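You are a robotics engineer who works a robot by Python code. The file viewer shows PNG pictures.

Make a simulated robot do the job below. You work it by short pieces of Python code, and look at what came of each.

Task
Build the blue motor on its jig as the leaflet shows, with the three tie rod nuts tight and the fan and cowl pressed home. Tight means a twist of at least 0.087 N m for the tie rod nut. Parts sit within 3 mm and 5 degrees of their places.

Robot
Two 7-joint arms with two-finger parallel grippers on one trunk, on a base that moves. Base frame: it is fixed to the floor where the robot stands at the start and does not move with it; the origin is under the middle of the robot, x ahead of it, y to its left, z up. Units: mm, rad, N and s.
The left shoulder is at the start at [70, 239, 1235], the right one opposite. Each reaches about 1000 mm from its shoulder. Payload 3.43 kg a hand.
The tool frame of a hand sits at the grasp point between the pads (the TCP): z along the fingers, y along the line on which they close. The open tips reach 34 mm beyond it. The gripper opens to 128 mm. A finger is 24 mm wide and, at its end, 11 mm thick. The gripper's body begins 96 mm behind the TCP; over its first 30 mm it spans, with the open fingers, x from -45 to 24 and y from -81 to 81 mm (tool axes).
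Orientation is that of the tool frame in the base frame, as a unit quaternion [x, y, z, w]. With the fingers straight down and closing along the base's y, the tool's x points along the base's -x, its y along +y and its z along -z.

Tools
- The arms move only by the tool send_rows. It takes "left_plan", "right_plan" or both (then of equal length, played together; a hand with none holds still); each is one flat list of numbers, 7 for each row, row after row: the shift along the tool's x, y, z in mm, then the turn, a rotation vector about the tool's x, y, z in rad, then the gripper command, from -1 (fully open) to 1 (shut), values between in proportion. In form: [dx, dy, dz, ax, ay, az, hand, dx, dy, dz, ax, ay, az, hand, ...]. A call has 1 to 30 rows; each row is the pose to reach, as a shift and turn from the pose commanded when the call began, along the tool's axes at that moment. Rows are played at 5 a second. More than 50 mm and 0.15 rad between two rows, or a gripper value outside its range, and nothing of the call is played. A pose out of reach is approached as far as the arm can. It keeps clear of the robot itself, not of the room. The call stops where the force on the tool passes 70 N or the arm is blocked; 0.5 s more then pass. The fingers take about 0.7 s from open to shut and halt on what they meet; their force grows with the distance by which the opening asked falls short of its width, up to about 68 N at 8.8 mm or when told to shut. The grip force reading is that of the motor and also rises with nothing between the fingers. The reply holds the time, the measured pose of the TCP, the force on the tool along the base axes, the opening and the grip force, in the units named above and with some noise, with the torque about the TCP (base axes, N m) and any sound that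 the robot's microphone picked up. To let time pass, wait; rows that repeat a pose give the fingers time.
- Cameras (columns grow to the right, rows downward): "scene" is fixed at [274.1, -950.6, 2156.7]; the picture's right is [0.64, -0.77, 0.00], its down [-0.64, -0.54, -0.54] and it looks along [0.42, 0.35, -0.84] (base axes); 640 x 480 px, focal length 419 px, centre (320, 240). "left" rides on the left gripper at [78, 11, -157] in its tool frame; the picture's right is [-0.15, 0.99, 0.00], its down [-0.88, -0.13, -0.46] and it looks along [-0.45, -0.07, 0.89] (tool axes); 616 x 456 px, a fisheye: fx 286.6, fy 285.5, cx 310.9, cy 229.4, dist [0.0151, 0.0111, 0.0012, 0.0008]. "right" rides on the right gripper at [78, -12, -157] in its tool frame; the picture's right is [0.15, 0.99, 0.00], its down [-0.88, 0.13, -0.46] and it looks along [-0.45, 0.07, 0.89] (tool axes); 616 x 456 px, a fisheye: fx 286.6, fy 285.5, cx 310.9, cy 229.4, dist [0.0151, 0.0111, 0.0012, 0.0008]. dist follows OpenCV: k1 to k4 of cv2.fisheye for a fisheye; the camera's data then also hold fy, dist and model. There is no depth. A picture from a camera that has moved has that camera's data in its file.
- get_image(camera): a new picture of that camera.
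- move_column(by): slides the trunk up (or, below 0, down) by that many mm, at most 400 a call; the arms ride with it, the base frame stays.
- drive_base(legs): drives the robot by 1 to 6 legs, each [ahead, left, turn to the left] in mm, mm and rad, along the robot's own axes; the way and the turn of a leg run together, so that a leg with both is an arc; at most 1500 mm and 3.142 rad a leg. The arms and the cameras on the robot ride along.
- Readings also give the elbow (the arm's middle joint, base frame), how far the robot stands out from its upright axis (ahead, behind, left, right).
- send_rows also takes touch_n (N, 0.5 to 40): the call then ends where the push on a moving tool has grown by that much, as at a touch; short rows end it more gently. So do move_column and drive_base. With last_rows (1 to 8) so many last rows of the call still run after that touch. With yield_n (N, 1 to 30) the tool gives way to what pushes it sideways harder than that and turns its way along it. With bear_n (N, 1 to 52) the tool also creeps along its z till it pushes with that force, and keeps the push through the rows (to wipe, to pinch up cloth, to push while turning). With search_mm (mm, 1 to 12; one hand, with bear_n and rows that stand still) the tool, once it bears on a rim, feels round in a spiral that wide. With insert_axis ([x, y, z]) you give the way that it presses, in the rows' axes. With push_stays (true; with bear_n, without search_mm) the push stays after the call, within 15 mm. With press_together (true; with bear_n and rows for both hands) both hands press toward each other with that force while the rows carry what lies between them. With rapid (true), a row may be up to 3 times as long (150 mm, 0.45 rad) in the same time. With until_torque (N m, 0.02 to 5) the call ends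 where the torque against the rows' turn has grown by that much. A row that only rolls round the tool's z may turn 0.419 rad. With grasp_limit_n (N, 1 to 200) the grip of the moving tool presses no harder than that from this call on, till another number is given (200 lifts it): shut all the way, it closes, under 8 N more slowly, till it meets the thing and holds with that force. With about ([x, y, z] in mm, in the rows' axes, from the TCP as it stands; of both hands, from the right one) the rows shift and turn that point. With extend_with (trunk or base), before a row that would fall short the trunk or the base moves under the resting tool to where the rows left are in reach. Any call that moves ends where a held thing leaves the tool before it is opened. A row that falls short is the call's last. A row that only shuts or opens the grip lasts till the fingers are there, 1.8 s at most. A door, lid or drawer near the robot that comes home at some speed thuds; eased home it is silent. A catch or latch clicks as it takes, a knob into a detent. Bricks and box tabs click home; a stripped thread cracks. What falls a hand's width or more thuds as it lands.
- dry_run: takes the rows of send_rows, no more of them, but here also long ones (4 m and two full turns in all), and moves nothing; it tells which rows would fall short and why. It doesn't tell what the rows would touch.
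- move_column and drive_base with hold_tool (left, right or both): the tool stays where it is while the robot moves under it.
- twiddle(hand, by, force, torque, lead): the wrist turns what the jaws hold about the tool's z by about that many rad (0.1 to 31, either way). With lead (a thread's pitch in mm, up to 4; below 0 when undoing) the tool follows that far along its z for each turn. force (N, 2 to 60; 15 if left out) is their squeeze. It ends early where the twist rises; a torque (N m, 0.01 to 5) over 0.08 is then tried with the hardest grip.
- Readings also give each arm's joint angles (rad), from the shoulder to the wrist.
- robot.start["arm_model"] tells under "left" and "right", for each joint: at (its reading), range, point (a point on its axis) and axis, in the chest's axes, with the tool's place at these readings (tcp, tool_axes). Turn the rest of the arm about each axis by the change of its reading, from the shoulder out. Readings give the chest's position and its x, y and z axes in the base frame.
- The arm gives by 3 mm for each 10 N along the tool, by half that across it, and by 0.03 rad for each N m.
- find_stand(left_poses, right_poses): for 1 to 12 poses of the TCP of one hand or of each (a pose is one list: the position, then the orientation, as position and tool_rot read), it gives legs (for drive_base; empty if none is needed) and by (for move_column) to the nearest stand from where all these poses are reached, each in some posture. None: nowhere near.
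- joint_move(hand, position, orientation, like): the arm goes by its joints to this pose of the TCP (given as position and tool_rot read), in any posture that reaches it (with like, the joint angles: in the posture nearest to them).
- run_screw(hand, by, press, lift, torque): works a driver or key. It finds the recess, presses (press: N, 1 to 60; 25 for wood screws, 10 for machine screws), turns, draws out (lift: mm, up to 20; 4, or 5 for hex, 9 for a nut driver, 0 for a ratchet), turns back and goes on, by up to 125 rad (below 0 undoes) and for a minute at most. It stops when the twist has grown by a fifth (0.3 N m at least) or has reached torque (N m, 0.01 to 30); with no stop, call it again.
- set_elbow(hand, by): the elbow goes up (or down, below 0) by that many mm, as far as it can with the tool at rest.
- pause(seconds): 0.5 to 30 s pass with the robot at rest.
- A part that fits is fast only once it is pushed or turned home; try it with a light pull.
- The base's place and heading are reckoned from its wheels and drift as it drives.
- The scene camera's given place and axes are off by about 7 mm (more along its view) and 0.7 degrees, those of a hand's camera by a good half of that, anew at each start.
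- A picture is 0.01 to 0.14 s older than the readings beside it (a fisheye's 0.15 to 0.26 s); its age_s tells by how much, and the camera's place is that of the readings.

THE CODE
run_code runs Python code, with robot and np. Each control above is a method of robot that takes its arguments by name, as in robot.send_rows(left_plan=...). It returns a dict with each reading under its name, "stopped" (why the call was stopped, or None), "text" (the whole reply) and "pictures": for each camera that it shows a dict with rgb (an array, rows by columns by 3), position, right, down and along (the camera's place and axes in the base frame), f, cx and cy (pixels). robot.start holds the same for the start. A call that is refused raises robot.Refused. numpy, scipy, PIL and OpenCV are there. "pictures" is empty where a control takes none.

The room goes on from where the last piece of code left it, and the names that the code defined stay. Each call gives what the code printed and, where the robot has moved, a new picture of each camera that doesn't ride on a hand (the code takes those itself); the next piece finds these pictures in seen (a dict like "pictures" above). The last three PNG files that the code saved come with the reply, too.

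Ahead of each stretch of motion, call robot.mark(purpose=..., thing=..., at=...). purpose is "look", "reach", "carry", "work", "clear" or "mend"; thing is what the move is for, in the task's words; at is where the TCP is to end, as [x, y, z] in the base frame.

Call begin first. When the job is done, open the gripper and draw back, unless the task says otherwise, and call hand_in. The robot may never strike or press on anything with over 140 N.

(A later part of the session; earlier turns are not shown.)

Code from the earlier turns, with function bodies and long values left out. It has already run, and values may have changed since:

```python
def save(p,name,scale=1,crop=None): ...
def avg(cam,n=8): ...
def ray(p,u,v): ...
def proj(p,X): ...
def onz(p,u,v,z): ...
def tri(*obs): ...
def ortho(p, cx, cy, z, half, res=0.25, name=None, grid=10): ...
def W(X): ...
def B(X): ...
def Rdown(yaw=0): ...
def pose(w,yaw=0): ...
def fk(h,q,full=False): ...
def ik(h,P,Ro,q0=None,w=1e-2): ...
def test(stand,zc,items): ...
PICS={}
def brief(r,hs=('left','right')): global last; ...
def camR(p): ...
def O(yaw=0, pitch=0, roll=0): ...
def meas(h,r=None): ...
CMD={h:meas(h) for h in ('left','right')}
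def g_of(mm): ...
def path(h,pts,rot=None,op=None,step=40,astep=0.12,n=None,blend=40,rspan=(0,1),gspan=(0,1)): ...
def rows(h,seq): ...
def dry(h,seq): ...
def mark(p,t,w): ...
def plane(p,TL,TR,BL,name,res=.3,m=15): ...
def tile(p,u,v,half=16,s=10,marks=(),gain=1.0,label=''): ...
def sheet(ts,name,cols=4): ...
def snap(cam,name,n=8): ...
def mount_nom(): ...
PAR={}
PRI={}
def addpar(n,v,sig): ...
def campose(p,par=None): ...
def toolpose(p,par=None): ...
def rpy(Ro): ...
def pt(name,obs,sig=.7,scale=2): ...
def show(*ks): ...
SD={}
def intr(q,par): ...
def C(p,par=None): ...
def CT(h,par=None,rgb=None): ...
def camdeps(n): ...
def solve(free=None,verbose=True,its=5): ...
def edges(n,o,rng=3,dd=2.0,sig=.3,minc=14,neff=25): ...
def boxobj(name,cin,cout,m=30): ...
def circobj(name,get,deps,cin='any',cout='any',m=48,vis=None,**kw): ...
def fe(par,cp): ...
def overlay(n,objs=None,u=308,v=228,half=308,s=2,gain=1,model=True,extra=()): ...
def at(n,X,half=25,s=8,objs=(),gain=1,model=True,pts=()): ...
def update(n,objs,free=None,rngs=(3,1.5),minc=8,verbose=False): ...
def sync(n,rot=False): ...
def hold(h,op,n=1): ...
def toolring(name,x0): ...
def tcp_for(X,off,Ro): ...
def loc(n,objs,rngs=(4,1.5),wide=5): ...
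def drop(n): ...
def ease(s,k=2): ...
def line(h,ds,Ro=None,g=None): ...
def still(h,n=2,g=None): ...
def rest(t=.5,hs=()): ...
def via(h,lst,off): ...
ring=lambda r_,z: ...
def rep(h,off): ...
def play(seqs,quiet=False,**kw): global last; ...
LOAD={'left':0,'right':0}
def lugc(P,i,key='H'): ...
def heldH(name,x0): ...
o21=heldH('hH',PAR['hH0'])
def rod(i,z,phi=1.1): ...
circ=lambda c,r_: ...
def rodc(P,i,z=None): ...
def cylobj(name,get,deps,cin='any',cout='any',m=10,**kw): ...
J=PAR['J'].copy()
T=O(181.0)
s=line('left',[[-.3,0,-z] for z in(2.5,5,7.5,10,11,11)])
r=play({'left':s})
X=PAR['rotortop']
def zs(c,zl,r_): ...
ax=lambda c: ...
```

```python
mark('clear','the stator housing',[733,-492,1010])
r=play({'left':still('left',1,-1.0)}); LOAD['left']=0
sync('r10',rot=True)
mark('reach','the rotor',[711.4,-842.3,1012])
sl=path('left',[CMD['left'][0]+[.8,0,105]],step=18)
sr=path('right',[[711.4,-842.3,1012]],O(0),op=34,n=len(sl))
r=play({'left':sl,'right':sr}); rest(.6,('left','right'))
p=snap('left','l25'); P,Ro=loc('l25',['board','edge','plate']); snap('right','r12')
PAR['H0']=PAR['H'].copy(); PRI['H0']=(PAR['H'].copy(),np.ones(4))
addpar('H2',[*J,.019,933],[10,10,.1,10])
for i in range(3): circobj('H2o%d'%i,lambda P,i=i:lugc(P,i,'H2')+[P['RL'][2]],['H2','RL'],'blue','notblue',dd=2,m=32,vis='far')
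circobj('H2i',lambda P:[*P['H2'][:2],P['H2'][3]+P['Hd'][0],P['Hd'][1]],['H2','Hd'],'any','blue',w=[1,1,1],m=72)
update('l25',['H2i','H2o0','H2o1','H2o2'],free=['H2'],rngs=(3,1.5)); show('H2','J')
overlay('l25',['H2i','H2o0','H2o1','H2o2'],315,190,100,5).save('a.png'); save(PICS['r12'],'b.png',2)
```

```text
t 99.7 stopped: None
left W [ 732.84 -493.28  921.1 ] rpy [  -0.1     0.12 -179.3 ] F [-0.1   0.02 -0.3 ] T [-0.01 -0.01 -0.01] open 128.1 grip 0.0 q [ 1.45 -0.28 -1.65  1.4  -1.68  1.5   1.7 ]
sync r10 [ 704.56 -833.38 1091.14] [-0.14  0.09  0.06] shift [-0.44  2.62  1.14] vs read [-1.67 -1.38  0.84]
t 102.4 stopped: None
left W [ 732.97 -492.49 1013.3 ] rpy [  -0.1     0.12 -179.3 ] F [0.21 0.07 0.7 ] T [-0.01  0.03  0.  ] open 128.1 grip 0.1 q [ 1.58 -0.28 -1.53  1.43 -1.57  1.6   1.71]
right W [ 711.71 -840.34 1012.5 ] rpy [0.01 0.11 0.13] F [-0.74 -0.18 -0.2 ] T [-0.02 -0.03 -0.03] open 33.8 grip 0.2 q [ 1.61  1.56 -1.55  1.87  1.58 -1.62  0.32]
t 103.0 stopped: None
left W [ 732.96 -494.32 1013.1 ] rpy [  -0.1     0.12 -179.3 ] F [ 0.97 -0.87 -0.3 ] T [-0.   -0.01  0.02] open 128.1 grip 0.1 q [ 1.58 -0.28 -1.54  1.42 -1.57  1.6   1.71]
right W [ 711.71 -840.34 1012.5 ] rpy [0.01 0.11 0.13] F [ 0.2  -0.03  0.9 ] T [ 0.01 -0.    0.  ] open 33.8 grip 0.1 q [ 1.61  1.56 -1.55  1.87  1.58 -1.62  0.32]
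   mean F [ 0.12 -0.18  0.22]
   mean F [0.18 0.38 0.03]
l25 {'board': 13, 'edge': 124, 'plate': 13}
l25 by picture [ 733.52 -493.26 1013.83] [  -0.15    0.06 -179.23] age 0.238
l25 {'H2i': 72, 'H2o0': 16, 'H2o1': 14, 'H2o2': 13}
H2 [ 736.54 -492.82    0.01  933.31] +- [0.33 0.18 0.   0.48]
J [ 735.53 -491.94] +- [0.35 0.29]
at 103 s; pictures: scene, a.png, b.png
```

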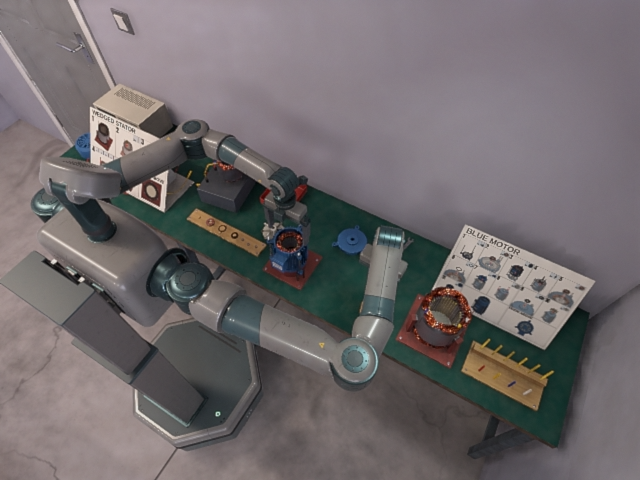

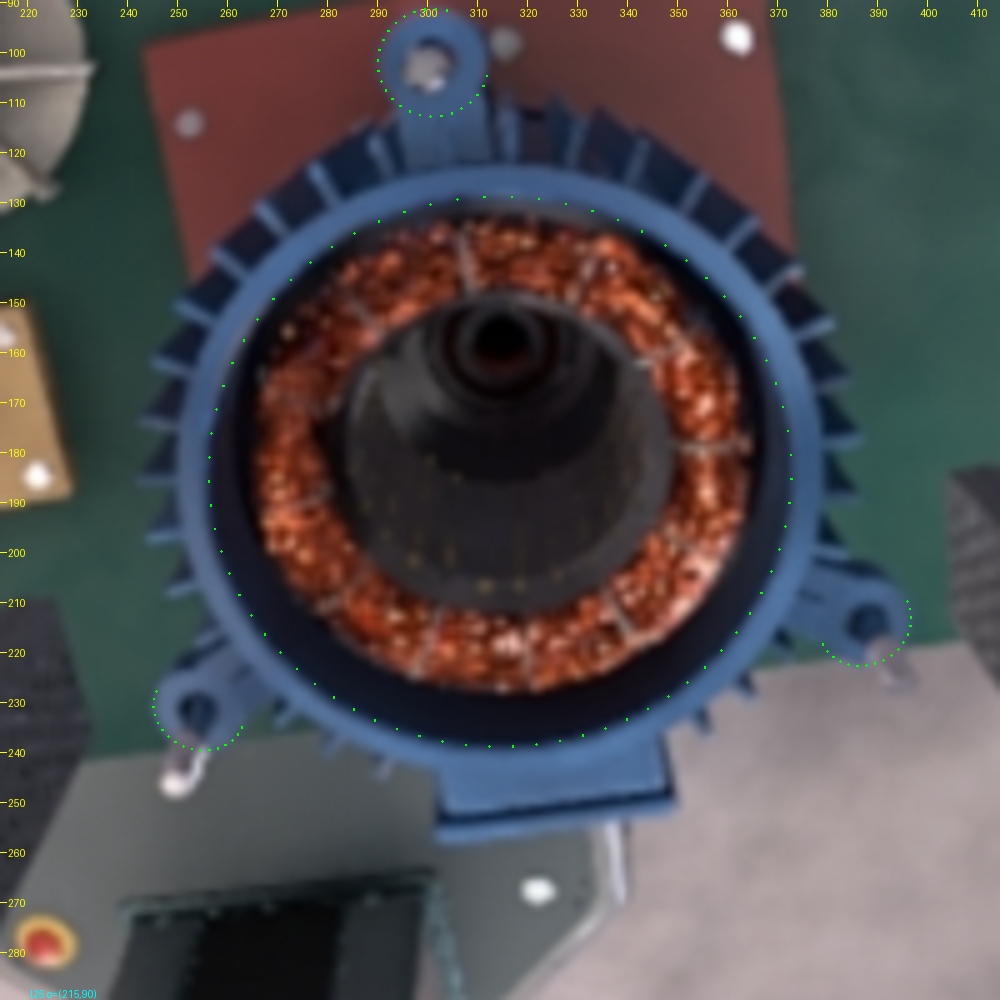

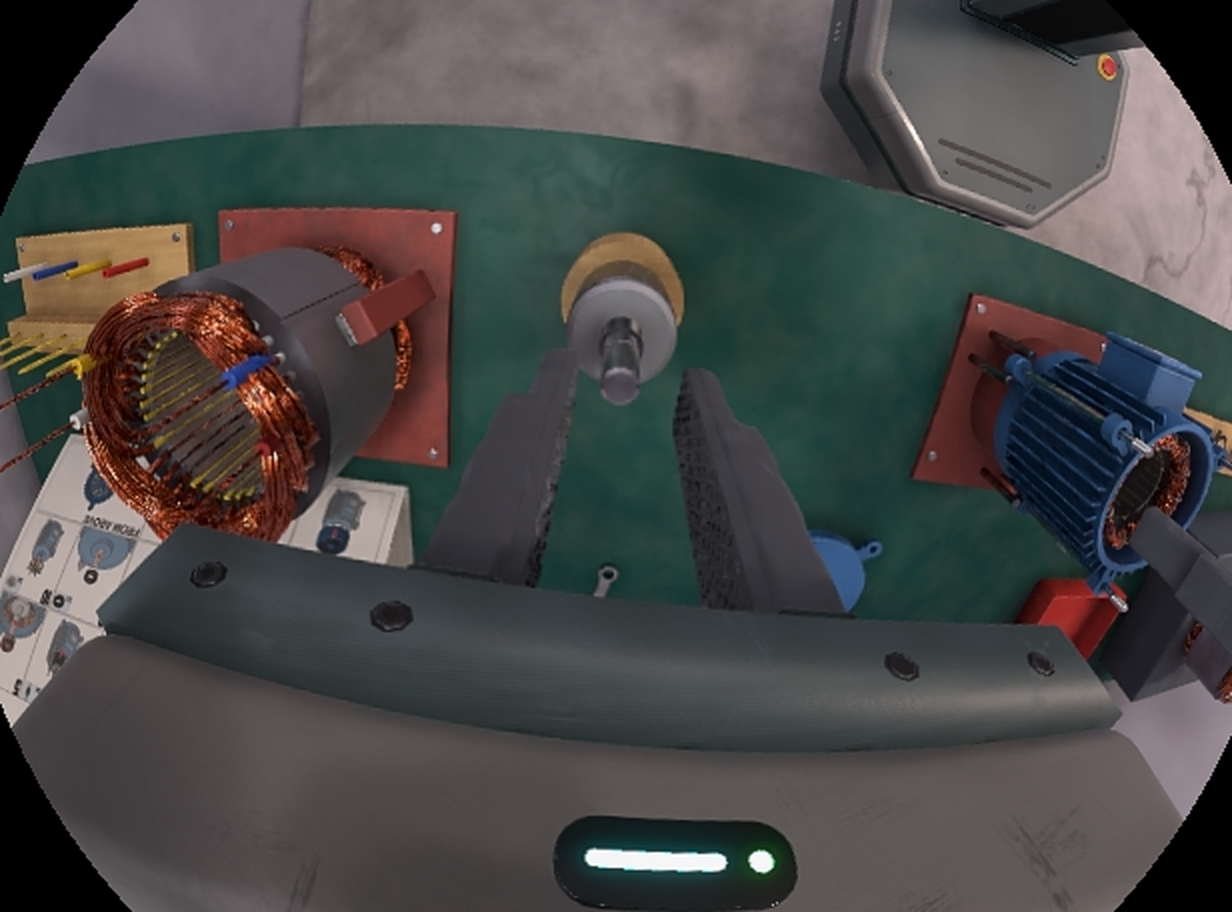

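```python
update('r12',['edge','plate'],free=[],rngs=(3,1.5))
addpar('ROT',[711.4,-842.3,0,0],[5,5,.01,.01]); addpar('RD',[902,25,27,7,972.5,7,40],[4,2,2,.3,4,1,2])
def rax(P,z,k='ROT'): q=P[k]; return [q[0]+q[2]*(z-900),q[1]+q[3]*(z-900),z]
cylobj('core',lambda P:(rax(P,842),rax(P,888),P['RD'][2]),['ROT','RD'],'any','green',w=[-.5,1,0],m=14)
cylobj('shaft',lambda P:(rax(P,937),rax(P,968),P['RD'][3]),['ROT','RD'],'any','green',w=[-1,.6,-.2],m=14)
circobj('rtop',lambda P:rax(P,P['RD'][4]-1)+[P['RD'][3]],['ROT','RD'],'any','green',w=[-1,.4,-.4],vis='far',m=32)
circobj('rring',lambda P:rax(P,P['RD'][0])+[P['RD'][1]],['ROT','RD'],'grey','green',w=[-1,-.3,-.6],vis='far',m=72)
for rng in(2.5,1.2):
    for n in('r1','l22','l23','l17','l5'): print(n,[edges(n,o,rng,minc=6) for o in('core','shaft','rring')],end=' ')
    for n in('r4','r12'): print(n,[edges(n,o,rng,minc=6) for o in('rtop','rring')],end=' ')
    solve(free=['ROT','RD','n_r12'],verbose=rng<2,its=3)
solve(verbose=False,its=2)
show('ROT','RD','n_r12','m_right','k_right','J'); print(np.degrees(PAR['ROT'][2:]),np.degrees(SD['ROT'][2:]))
P,Ro=toolpose('r12'); print(P,rpy(Ro),Ro.inv().apply(rax(PAR,972)-P))
ob=['core','shaft','rring','rtop']
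sheet([at('r12',[711,-842,925],44,9,ob,gain=1.3),at('r1',[711,-842,910],44,9,ob,gain=1.3)],'a.png',2)
```

```text
r12 {'edge': 167, 'plate': 19}
r1 [19, 0, 0] l22 [16, 22, 15] l23 [7, 0, 0] l17 [0, 0, 0] l5 [0, 0, 0] r4 [13, 26] r12 [16, 26] r1 [17, 0, 0] l22 [15, 22, 15] l23 [4, 0, 0] l17 [0, 0, 0] l5 [0, 0, 0] r4 [12, 23] r12 [17, 24] rms {'r12/edge': (0.1, 167), 'r12/plate': (0.12, 19), 'r1/core': (0.39, 17), 'l22/core': (0.24, 15), 'l22/shaft': (0.15, 22), 'l22/rring': (0.25, 15), 'r4/rtop': (0.14, 12), 'r4/rring': (0.21, 23), 'r12/rtop': (0.13, 17), 'r12/rring': (0.09, 24)}
ROT [ 711.84 -842.97   -0.01    0.  ] +- [0.39 0.39 0.   0.  ]
RD [902.45  25.66  25.69   7.69 971.85   7.    40.  ] +- [0.73 0.12 0.11 0.08 0.94 1.   2.  ]
n_r12 [ 0.7  -0.23  0.2  -0.02 -0.1  -0.17] +- [0.37 0.34 0.4  0.74 0.79 0.62]
m_right [-0.03  5.32 12.65 -7.55 -7.23 -5.28] +- [0.32 0.42 0.91 2.22 2.96 1.01]
k_right [ 0.   -0.28  0.29 -0.  ] +- [0.   0.89 0.55 0.  ]
J [ 735.51 -492.13] +- [0.33 0.27]
[-0.29  0.09] [0.13 0.12]
[ 710.85 -840.68 1012.67] [-0.02  0.18  0.07] [-0.74 -2.16 40.67]
at 103 s; pictures: a.png
```

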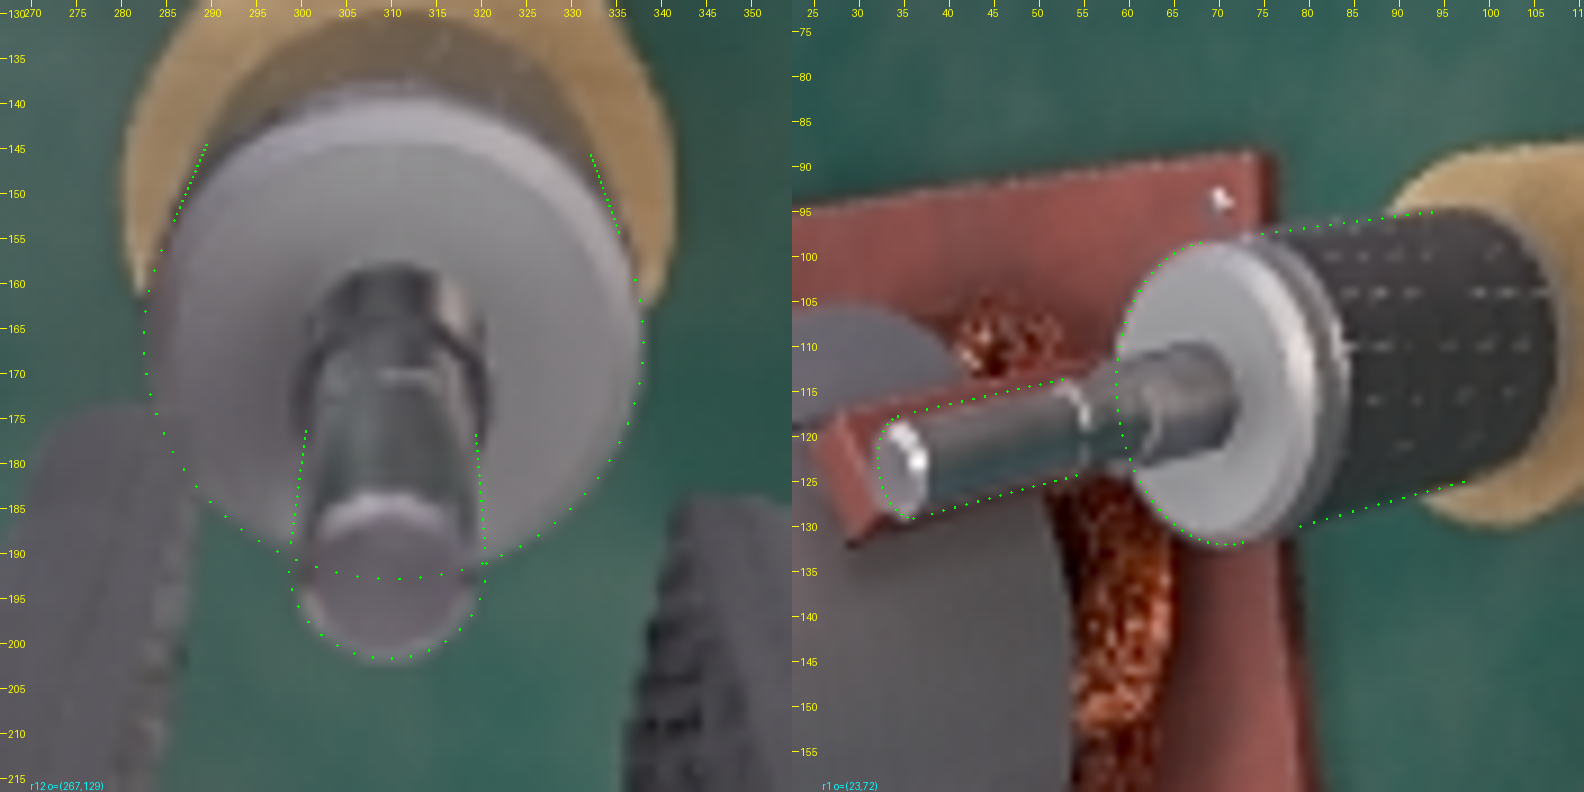

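```python
sync('r12'); sync('l25')
tg=np.array(rax(PAR,962)); tg[0]=711.6
mark('reach','the rotor',tg)
sl=path('left',[[728,-245,1005]],O(181),op=46,step=38)
sr=ease(path('right',[tg],O(0),n=len(sl)-2))
r=play({'left':sl,'right':sr})
r=play({'right':still('right',1,1.0)},grasp_limit_n=200); 
p=snap('right','r13')
def heldR(name,x0):
    addpar(name,x0,[5,5,4,.03,.03])  # x,y of the axis at the top, z of the top, slopes
    ax_=lambda P,d:[P[name][0]+P[name][3]*d,P[name][1]+P[name][4]*d,P[name][2]+d]
    circobj(name+'t',lambda P:ax_(P,0)+[P['RF'][0]],[name,'RF'],m=32,tool=True,dd=1.3)
    circobj(name+'r',lambda P:ax_(P,P['RD'][4]-P['RD'][0])+[P['RD'][1]],[name,'RD'],'grey','green',w=[-1,-.3,-.6],vis='far',m=72,tool=True)
    return [name+'t',name+'r']
addpar('RF',[6.2],[1]); oR=heldR('hR',[0,0,-10.5,0,0])
overlay('r13',oR,310,215,60,8,gain=1.3).save('a.png')
```

```text
sync r12 [ 710.85 -840.68 1012.67] [-0.02  0.18  0.07] shift [-0.55  1.62  0.67] vs read [-0.85 -0.34  0.17]
sync l25 [ 733.67 -493.27 1013.63] [  -0.13    0.06 -179.25] shift [ 1.39 -0.08  1.63] vs read [0.71 1.05 0.53]
t 105.2 stopped: None
left W [ 727.3  -244.25 1005.1 ] rpy [  -0.1     0.12 -178.96] F [-0.22 -0.67  0.9 ] T [ 0.02 -0.01 -0.01] open 45.6 grip 0.0 q [ 1.56  0.3  -1.53  2.06 -1.57  1.61  1.77]
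right W [ 712.58 -844.14  962.4 ] rpy [0.01 0.11 0.13] F [-0.9   0.05  1.  ] T [ 0.04 -0.03 -0.02] open 33.8 grip 0.1 q [ 1.51  1.55 -1.61  1.85  1.54 -1.48  0.31]
t 105.9 stopped: None
right W [ 712.04 -843.13  962.  ] rpy [ 0.09 -0.24  0.13] F [0.25 2.09 0.9 ] T [-0.05  0.01  0.05] open 14.2 grip 68.1 q [ 1.51  1.56 -1.61  1.86  1.54 -1.48  0.31]
at 106 s; pictures: scene, a.png
```

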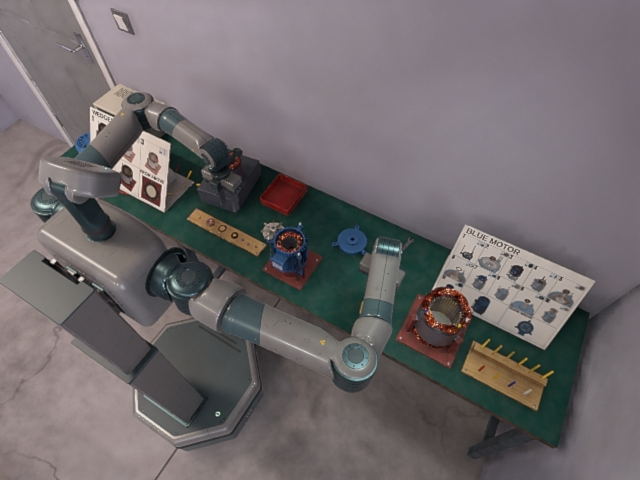

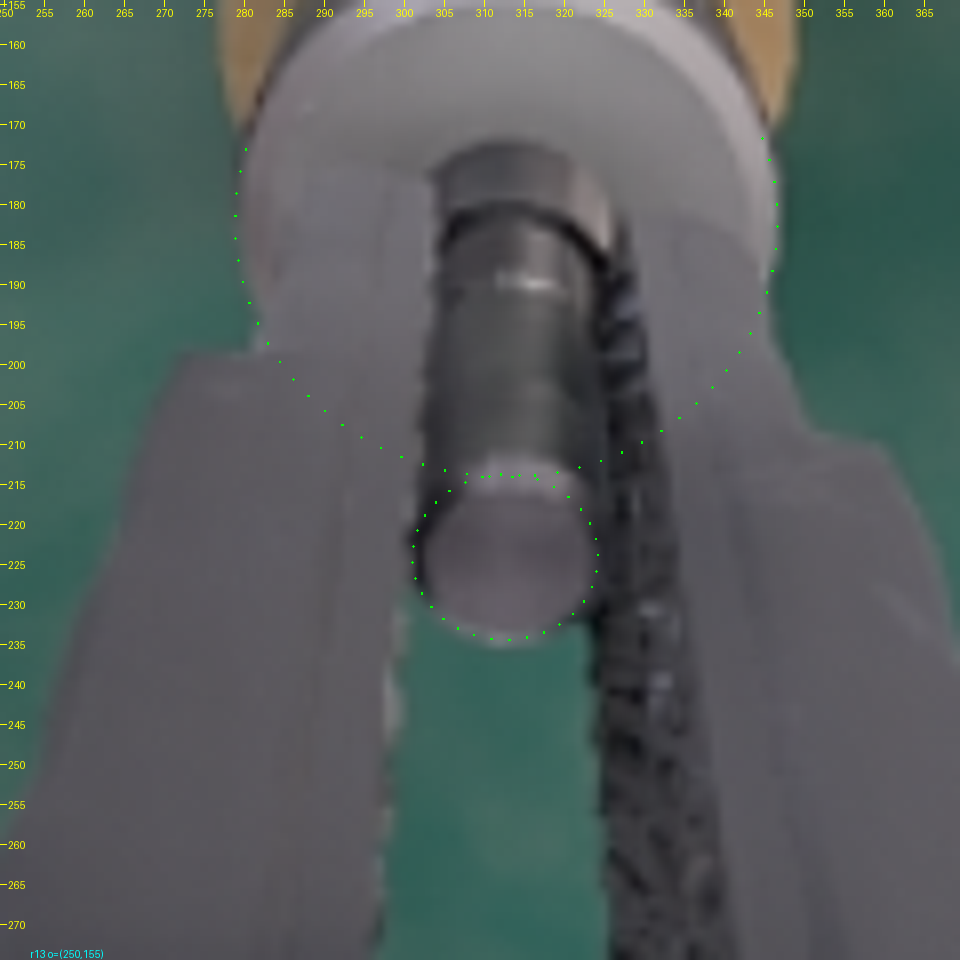

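```python
J=PAR['J'].copy()
mark('carry','the rotor',[J[0],J[1],978])
P0=CMD['right'][0].copy()
s1=line('right',[[0,.4,z] for z in(6,18,38,62,90)])
keep=CMD['right']; CMD['right']=(s1[-1][0],s1[-1][1])
s2=path('right',[[P0[0],P0[1],1180],[J[0],J[1],1180],[J[0],J[1],1158]],O(0),blend=[90,18],step=36)[2:]
CMD['right']=keep; s=s1+s2
print(np.array([x[0] for x in s]).round(0).tolist()); dry('right',s)
r=play({'right':s}); rest(.7,('right',))
p=snap('right','r14'); P,Ro=loc('r14',['board','edge','plate','H2i']); snap('left','l26'); loc('l26',['board','edge','plate','b2','b2i'])
save(p,'a.png',2); save(PICS['l26'],'b.png',2)
```

```text
[[712.0, -842.0, 968.0], [712.0, -842.0, 980.0], [712.0, -842.0, 1000.0], [712.0, -842.0, 1024.0], [712.0, -842.0, 1052.0], [712.0, -839.0, 1123.0], [713.0, -823.0, 1154.0], [715.0, -794.0, 1174.0], [717.0, -760.0, 1180.0], [720.0, -724.0, 1180.0], [722.0, -689.0, 1180.0], [724.0, -654.0, 1180.0], [727.0, -618.0, 1180.0], [729.0, -583.0, 1180.0], [732.0, -548.0, 1180.0], [734.0, -512.0, 1180.0], [735.0, -493.0, 1170.0], [736.0, -492.0, 1158.0]]
every row is in reach
Traceback (most recent call last):
  File "code60", line 10, in <module>
    r=play({'right':s}); rest(.7,('right',))
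  File "code43", line 14, in play
    r=robot.send_rows(**{h+'_plan':rows(h,s[i:i+30]) for h,s in seqs.items()},**kw)
Refused: row 6 steps farther than a row can; nothing moved
at 106 s; pictures: scene
```

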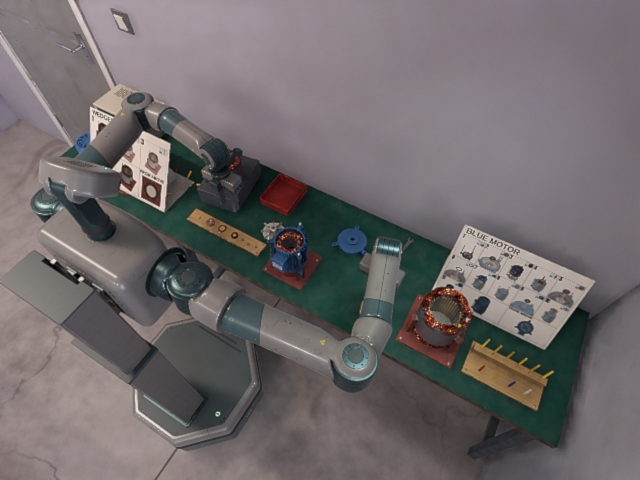

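```python
s=s1+[((s1[-1][0]+s2[0][0])/2*[0,0,1]+s1[-1][0]*[1,1,0],s1[-1][1],1.0)]+s2
r=play({'right':s}); rest(.7,('right',))
p=snap('right','r14'); P,Ro=loc('r14',['board','edge','plate','H2i']); snap('left','l26'); loc('l26',['board','edge','plate','b2','b2i'])
save(p,'a.png',2); save(PICS['l26'],'b.png',2)
```

```text
t 110.4 stopped: None
right W [ 736.6 -492.6 1158.8] rpy [ 0.09 -0.24  0.13] F [  0.58   0.41 -12.2 ] T [ 0.02 -0.03  0.  ] open 14.1 grip 68.5 q [ 1.85  0.91 -1.42  2.17  1.92 -1.77  1.31]
t 111.1 stopped: None
right W [ 736.67 -492.82 1158.7 ] rpy [ 0.22 -0.13  0.13] F [ -0.33   0.46 -12.3 ] T [0.03 0.02 0.05] open 14.1 grip 68.3 q [ 1.85  0.91 -1.42  2.17  1.92 -1.77  1.31]
   mean F [  0.12  -0.08 -12.79]
r14 {'board': 43, 'edge': 204, 'plate': 44, 'H2i': 50}
r14 by picture [ 736.99 -493.58 1158.8 ] [0.21 0.17 0.08] age 0.257
l26 {'board': 46, 'edge': 123, 'plate': 17, 'b2': 48, 'b2i': 32}
l26 by picture [ 728.76 -244.47 1005.07] [  -0.22   -0.01 -178.89] age 0.252
at 111 s; pictures: scene, a.png, b.png
```

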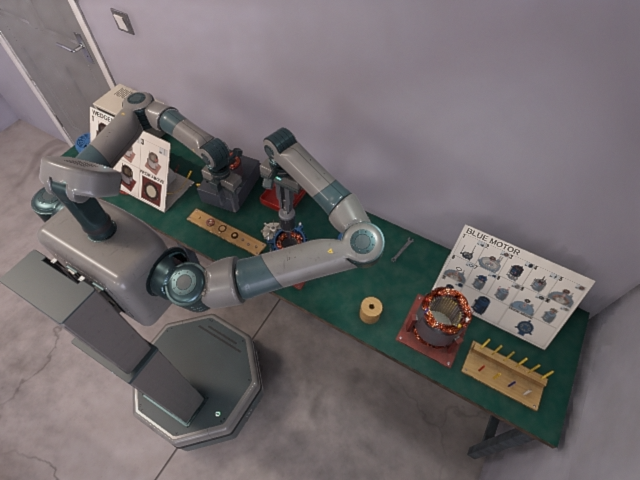

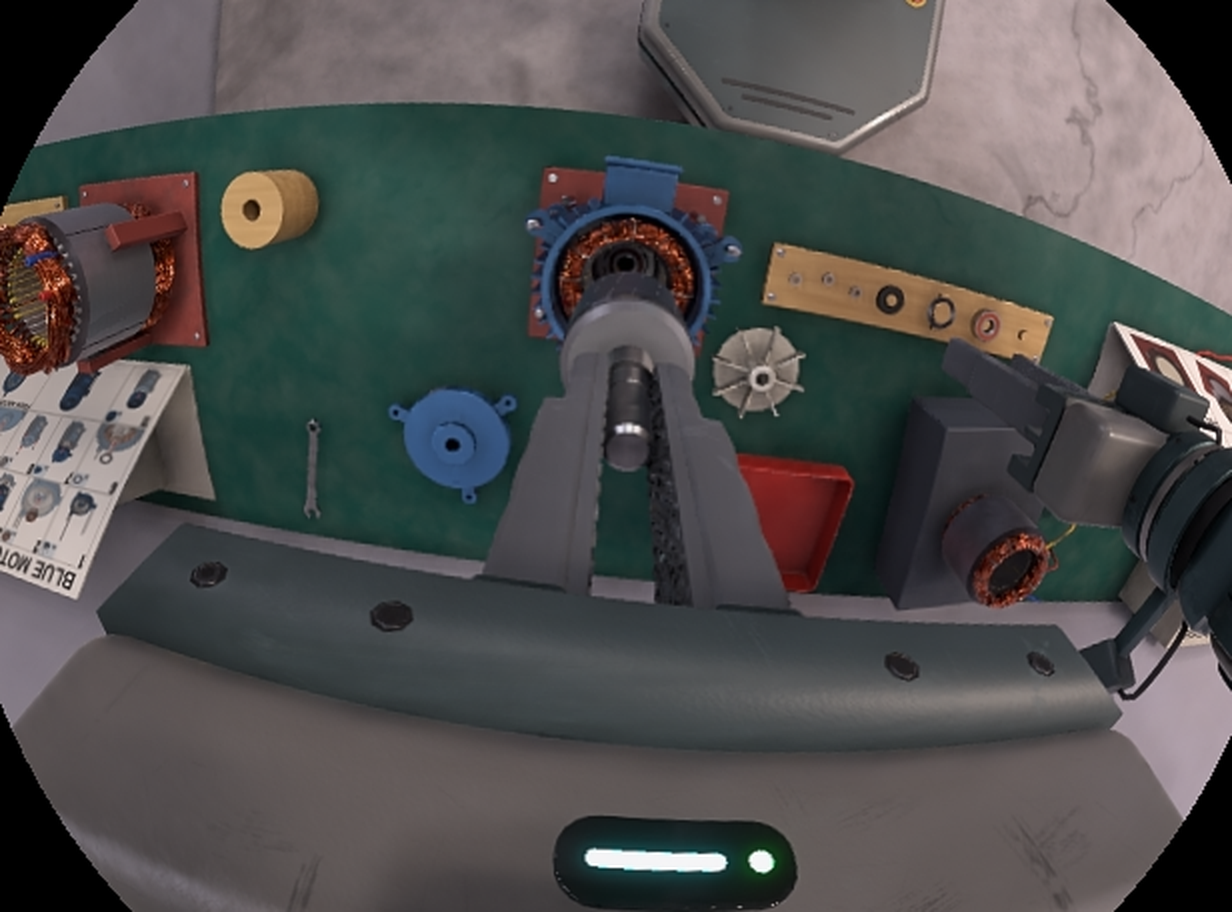

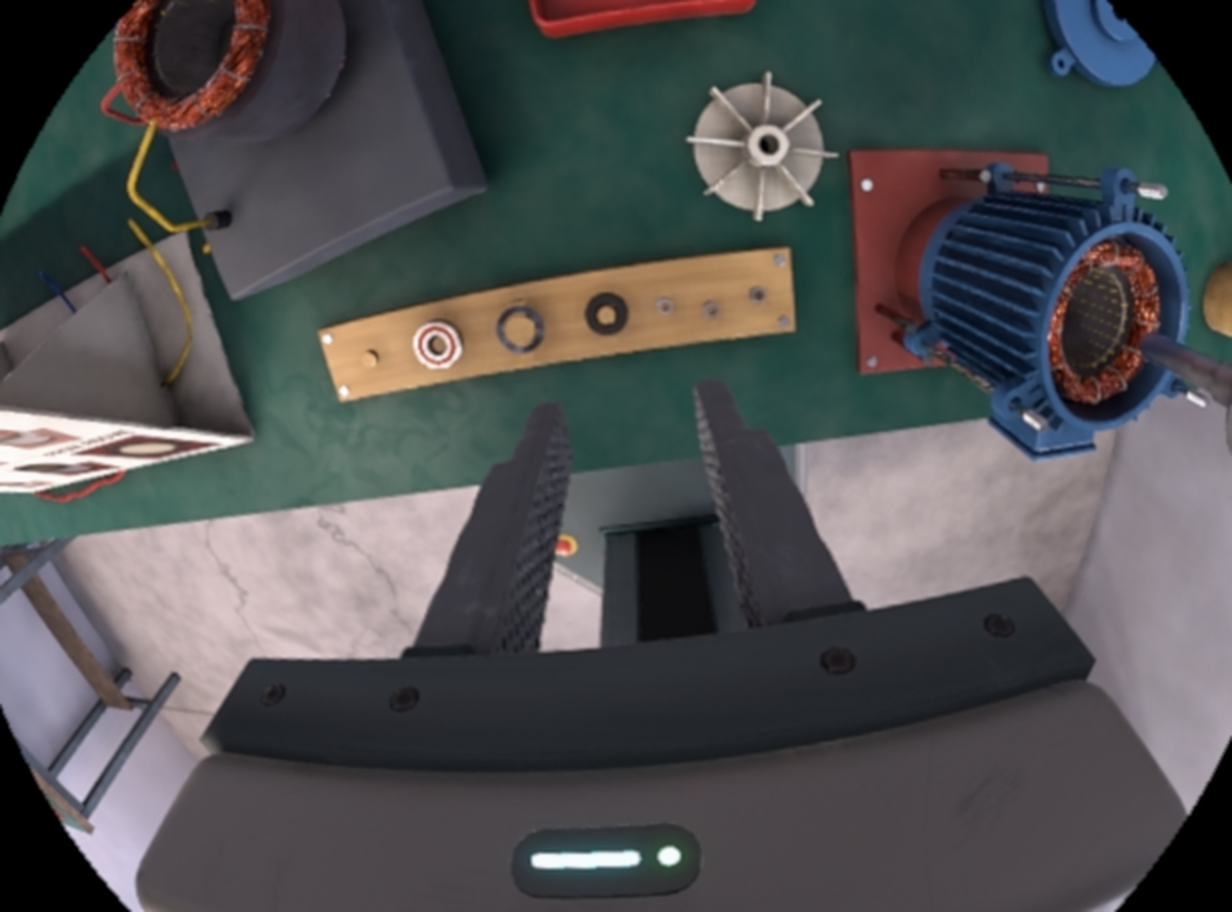

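```python
LOAD['right']=12.8
update('l26',['H2i','rt0'],free=[],rngs=(2,1.2))
for n in('l25','l26','r14'): PRI['n_'+n]=(np.zeros(6),np.array([1,1,1,.0015,.0015,.0015]))
solve(verbose=False,its=2); show('H2','J','m_right','n_r14','n_l26','rods')
P,Ro=toolpose('r14'); print(P,rpy(Ro))
axp=lambda d:P+Ro.apply([0,0,d])
print(axp(130),axp(200))
sheet([at('l26',[*J,960],44,9,['H2i'],pts=[circ(axp(199),7.5),circ(axp(170),7.5)],gain=1.3),at('r14',axp(110),44,9,['H2i','bs'],pts=[circ(axp(128),25.7),circ(axp(60),25.7)],gain=1.4)],'a.png',2)
```

```text
l26 {'H2i': 57, 'rt0': 20}
H2 [ 735.73 -492.66    0.01  931.37] +- [0.28 0.27 0.   0.54]
J [ 735.26 -492.04] +- [0.27 0.25]
m_right [-0.15  5.27 13.12 -7.61 -7.61 -5.22] +- [0.28 0.4  0.84 2.01 2.8  0.96]
n_r14 [ 0.07  0.8   0.15 -0.72  0.96 -0.17] +- [0.46 0.52 0.51 1.03 0.84 0.67]
n_l26 [ 0.63 -0.68 -1.02  1.73  0.55  0.48] +- [0.5  0.5  0.39 0.89 0.92 0.49]
rods [ 71.79   0.02 957.81   3.09] +- [0.11 0.   0.55 0.03]
[ 735.5  -493.69 1158.2 ] [ 0.22 -0.03  0.07]
[ 735.55 -493.18 1028.21] [ 735.58 -492.9   958.21]
at 111 s; pictures: a.png
```

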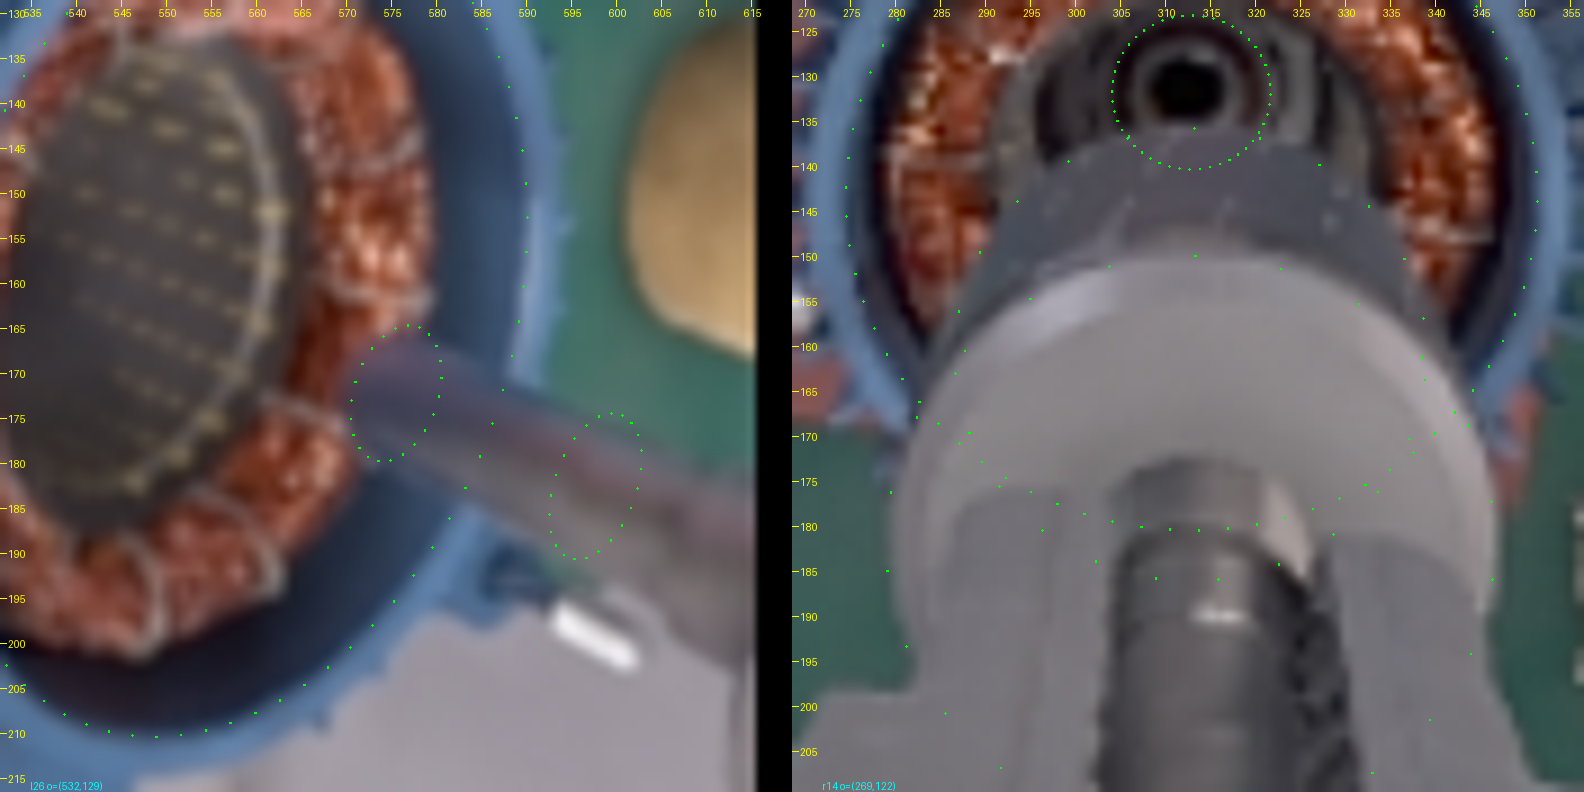

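```python
sync('r14',rot=True); AX=np.array([735.5,-492.4])
r=play({'right':path('right',[[*AX,1050]],O(0),step=25)}); rest(.5,('right',))
p=snap('right','r15'); P,Ro=loc('r15',['board','edge','plate','H2i']); snap('left','l27'); loc('l27',['board','edge','plate','b2','b2i','H2i'])
axp=lambda d:P+Ro.apply([0,0,d]); print(axp(130),axp(200))
sheet([at('l27',[*J,960],44,9,['H2i'],pts=[circ(axp(128),25.7),circ(axp(70),25.7)],gain=1.3),at('r15',axp(110),44,9,['H2i'],pts=[circ(axp(128),25.7),circ(axp(60),25.7)],gain=1.4)],'a.png',2)
```

```text
sync r14 [ 735.5  -493.69 1158.2 ] [ 0.22 -0.03  0.07] shift [-0.01 -1.56  0.2 ] vs read [-1.17 -0.87 -0.5 ]
t 112.9 stopped: None
right W [ 735.88 -493.29 1049.2 ] rpy [-0.36 -0.2   0.13] F [ -0.25  -0.26 -13.2 ] T [ 0.01 -0.01  0.02] open 14.1 grip 68.3 q [ 1.66  0.93 -1.51  2.26  1.69 -1.64  1.33]
t 113.4 stopped: None
right W [ 736.11 -493.13 1049.  ] rpy [-0.36 -0.2   0.13] F [ -0.21  -0.07 -12.6 ] T [ 0.02 -0.01  0.02] open 14.1 grip 68.2 q [ 1.66  0.93 -1.51  2.26  1.69 -1.64  1.33]
   mean F [ -0.29   0.46 -13.48]
r15 {'board': 55, 'edge': 163, 'plate': 31, 'H2i': 48}
r15 by picture [ 736.83 -492.49 1049.27] [-0.35 -0.03  0.07] age 0.245
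l27 {'board': 46, 'edge': 120, 'plate': 17, 'b2': 48, 'b2i': 32, 'H2i': 53}
l27 by picture [ 728.37 -244.85 1005.04] [  -0.28    0.01 -178.92] age 0.24
[ 736.91 -493.28  919.27] [ 736.95 -493.71  849.27]
at 113 s; pictures: scene, a.png
```

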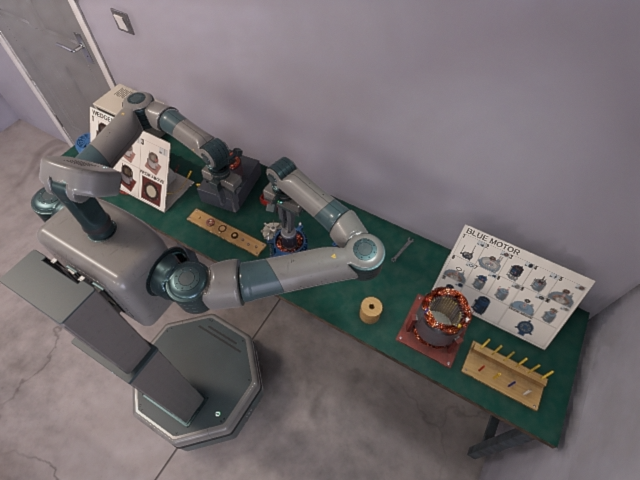

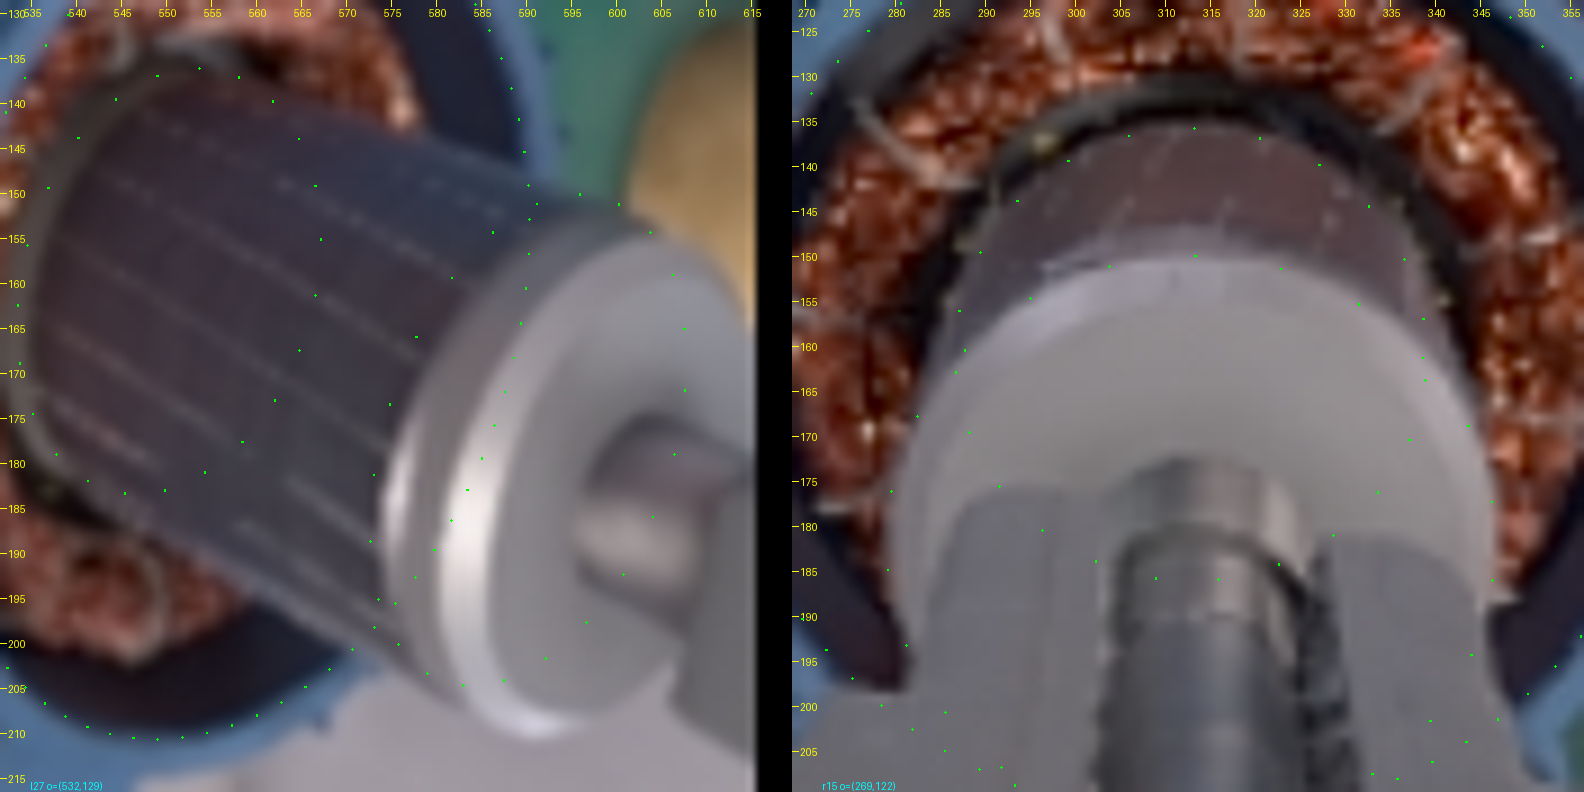

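```python
T=O(0,0,.15)
s=line('right',[[-1.0,.35,-z] for z in list(np.arange(2,32,3))+list(np.arange(34,76,5))+[76,78]],T)
r=play({'right':s},touch_n=7); rep('right',[0,0,200])
```

```text
t 115.4 stopped: stopped in row 7 (right hand): the force on the tool changed by as much as was asked; the commanded pose now lies on the row's line, as far along as the tool got
right W [ 734.68 -491.97 1036.2 ] rpy [-0.51 -0.53  0.13] F [  2.24   0.03 -13.6 ] T [-0.05 -0.23  0.03] open 14.1 grip 68.1 q [ 1.64  0.94 -1.52  2.27  1.65 -1.63  1.34]
   >> ["stopped in row 7 (right hand): the force on the tool changed by as much as was asked; the commanded pose now lies on the row's line, as far along as the tool got"]
pt [ 736.54 -493.73  836.22] cmd [ 734.68 -491.45  836.2 ] rpy [-0.51 -0.53  0.13] F [  2.24   0.03 -13.6 ] T [-0.05 -0.23  0.03] open 14.1 stopped in row 7 (right hand): the force on the tool changed by as much as was asked; the commanded pose now lies on the row's line, as far along as the tool got []
at 115 s; pictures: scene
```

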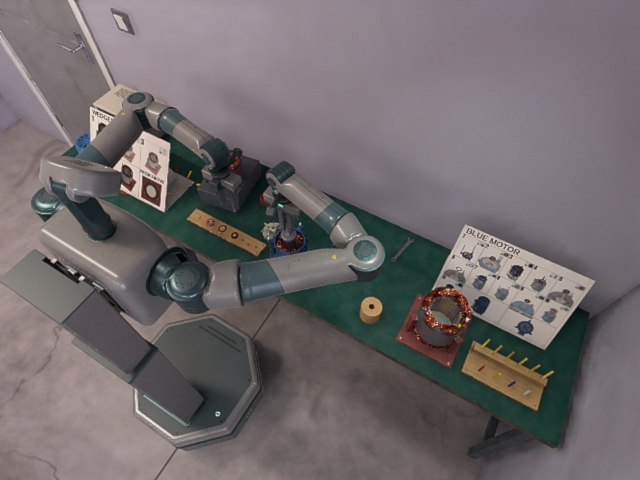

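```python
s=line('right',[[1.3,.3,-z] for z in [0,1.5,3,5,7,9,11,13,15,18,22,27,32,37,42,47,52,56,59,61,63,65]],T)
r=play({'right':s},touch_n=9,quiet=True); rep('right',[0,0,200]); print(meas('right')[0])
```

```text
>> ["stopped in row 22 (right hand): the force on the tool changed by as much as was asked; the commanded pose now lies on the row's line, as far along as the tool got"]
pt [ 736.2  -493.78  776.8 ] cmd [ 736.7 -492.1  776.8] rpy [-0.33  0.14  0.02] F [ -1.62  -2.36 -11.3 ] T [-0.08 -0.01 -0.01] open 14.1 stopped in row 22 (right hand): the force on the tool changed by as much as was asked; the commanded pose now lies on the row's line, as far along as the tool got []
[ 736.7  -492.62  976.8 ]
at 120 s; pictures: scene
```

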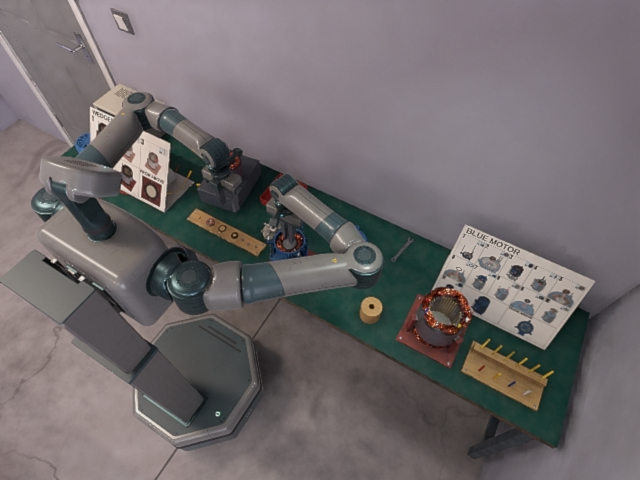

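```python
r=play({'right':line('right',[[-.4,-.6,-3],[-.4,-.6,-6],[-.4,-.6,-6.2]])},quiet=True); rep('right',[0,0,0])
if meas('right')[0][2]>975.5:
    mark('clear','the rotor',[765,-725,1020])
    r=play({'right':still('right',1,g_of(40))},quiet=True); LOAD['right']=0; rep('right',[0,0,0])
    b=PAR['b2'].copy(); sync('l27')
    mark('reach','the second bearing',[b[0],b[1],825])
    sr=path('right',[[736,-493,1055],[765,-725,1025]],O(0),blend=28,step=32)
    sl=path('left',[[b[0],b[1],900],[b[0],b[1],826]],O(181),n=len(sr),blend=70)
    r=play({'left':sl,'right':sr}); rest(.6,('left','right'))
    p=snap('left','l28'); loc('l28',['board','edge','b2','b2i']); snap('right','r16'); loc('r16',['edge','plate','H2i'])
    save(p,'a.png',2); save(PICS['r16'],'b.png',2); show('b2','board')
```

```text
pt [ 736.29 -492.65  976.7 ] cmd [ 736.3  -493.22  970.6 ] rpy [-0.01 -0.11  0.13] F [-0.48 -1.64  2.9 ] T [-0.08  0.05 -0.03] open 14.1  []
pt [ 736.54 -493.    976.4 ] cmd [ 736.3  -493.22  970.6 ] rpy [-0.12 -0.1   0.13] F [ 0.06  0.14 -1.83] T [-0.01 -0.02 -0.05] open 39.8  []
sync l27 [ 728.37 -244.85 1005.04] [  -0.28    0.01 -178.92] shift [0.37 0.15 0.04] vs read [ 1.05 -0.09  1.34]
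t 126.4 stopped: None
left W [ 722.53 -107.33  826.8 ] rpy [  -0.23    0.02 -178.96] F [ 1.    0.54 -0.3 ] T [ 0.02  0.02 -0.03] open 45.6 grip 0.1 q [ 1.28  0.63 -1.73  2.14 -1.95  1.43  1.57]
right W [ 763.43 -724.35 1026.4 ] rpy [-0.13 -0.22  0.13] F [ 0.86  0.26 -0.5 ] T [-0.05  0.03  0.01] open 39.8 grip 0.1 q [ 1.57  1.34 -1.48  1.97  1.59 -1.65  0.63]
t 127.0 stopped: None
left W [ 722.39 -107.51  826.8 ] rpy [  -0.23    0.02 -178.96] F [ 0.02  0.71 -0.2 ] T [ 0.    0.02 -0.02] open 45.6 grip 0.0 q [ 1.28  0.63 -1.73  2.14 -1.96  1.43  1.57]
right W [ 763.94 -724.34 1026.  ] rpy [-0.24 -0.09  0.02] F [ 0.16 -0.23 -0.9 ] T [0.02 0.02 0.  ] open 39.8 grip 0.0 q [ 1.56  1.34 -1.48  1.96  1.59 -1.65  0.63]
   mean F [ 0.28 -0.07 -0.01]
   mean F [ 0.13 -0.25  0.2 ]
l28 {'board': 44, 'edge': 122, 'b2': 48, 'b2i': 32}
l28 by picture [ 722.9  -106.62  826.32] [  -0.15    0.13 -178.88] age 0.249
r16 {'edge': 144, 'plate': 21, 'H2i': 69}
r16 by picture [ 764.35 -723.87 1025.44] [-0.36  0.06  0.08] age 0.254
b2 [ 723.38 -105.89  779.81   14.52] +- [0.41 0.42 0.53 0.03]
board [ 724.24 -182.56    0.02   30.18  175.15  768.6 ] +- [0.37 0.37 0.   0.1  0.22 0.54]
at 127 s; pictures: scene, a.png, b.png
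```

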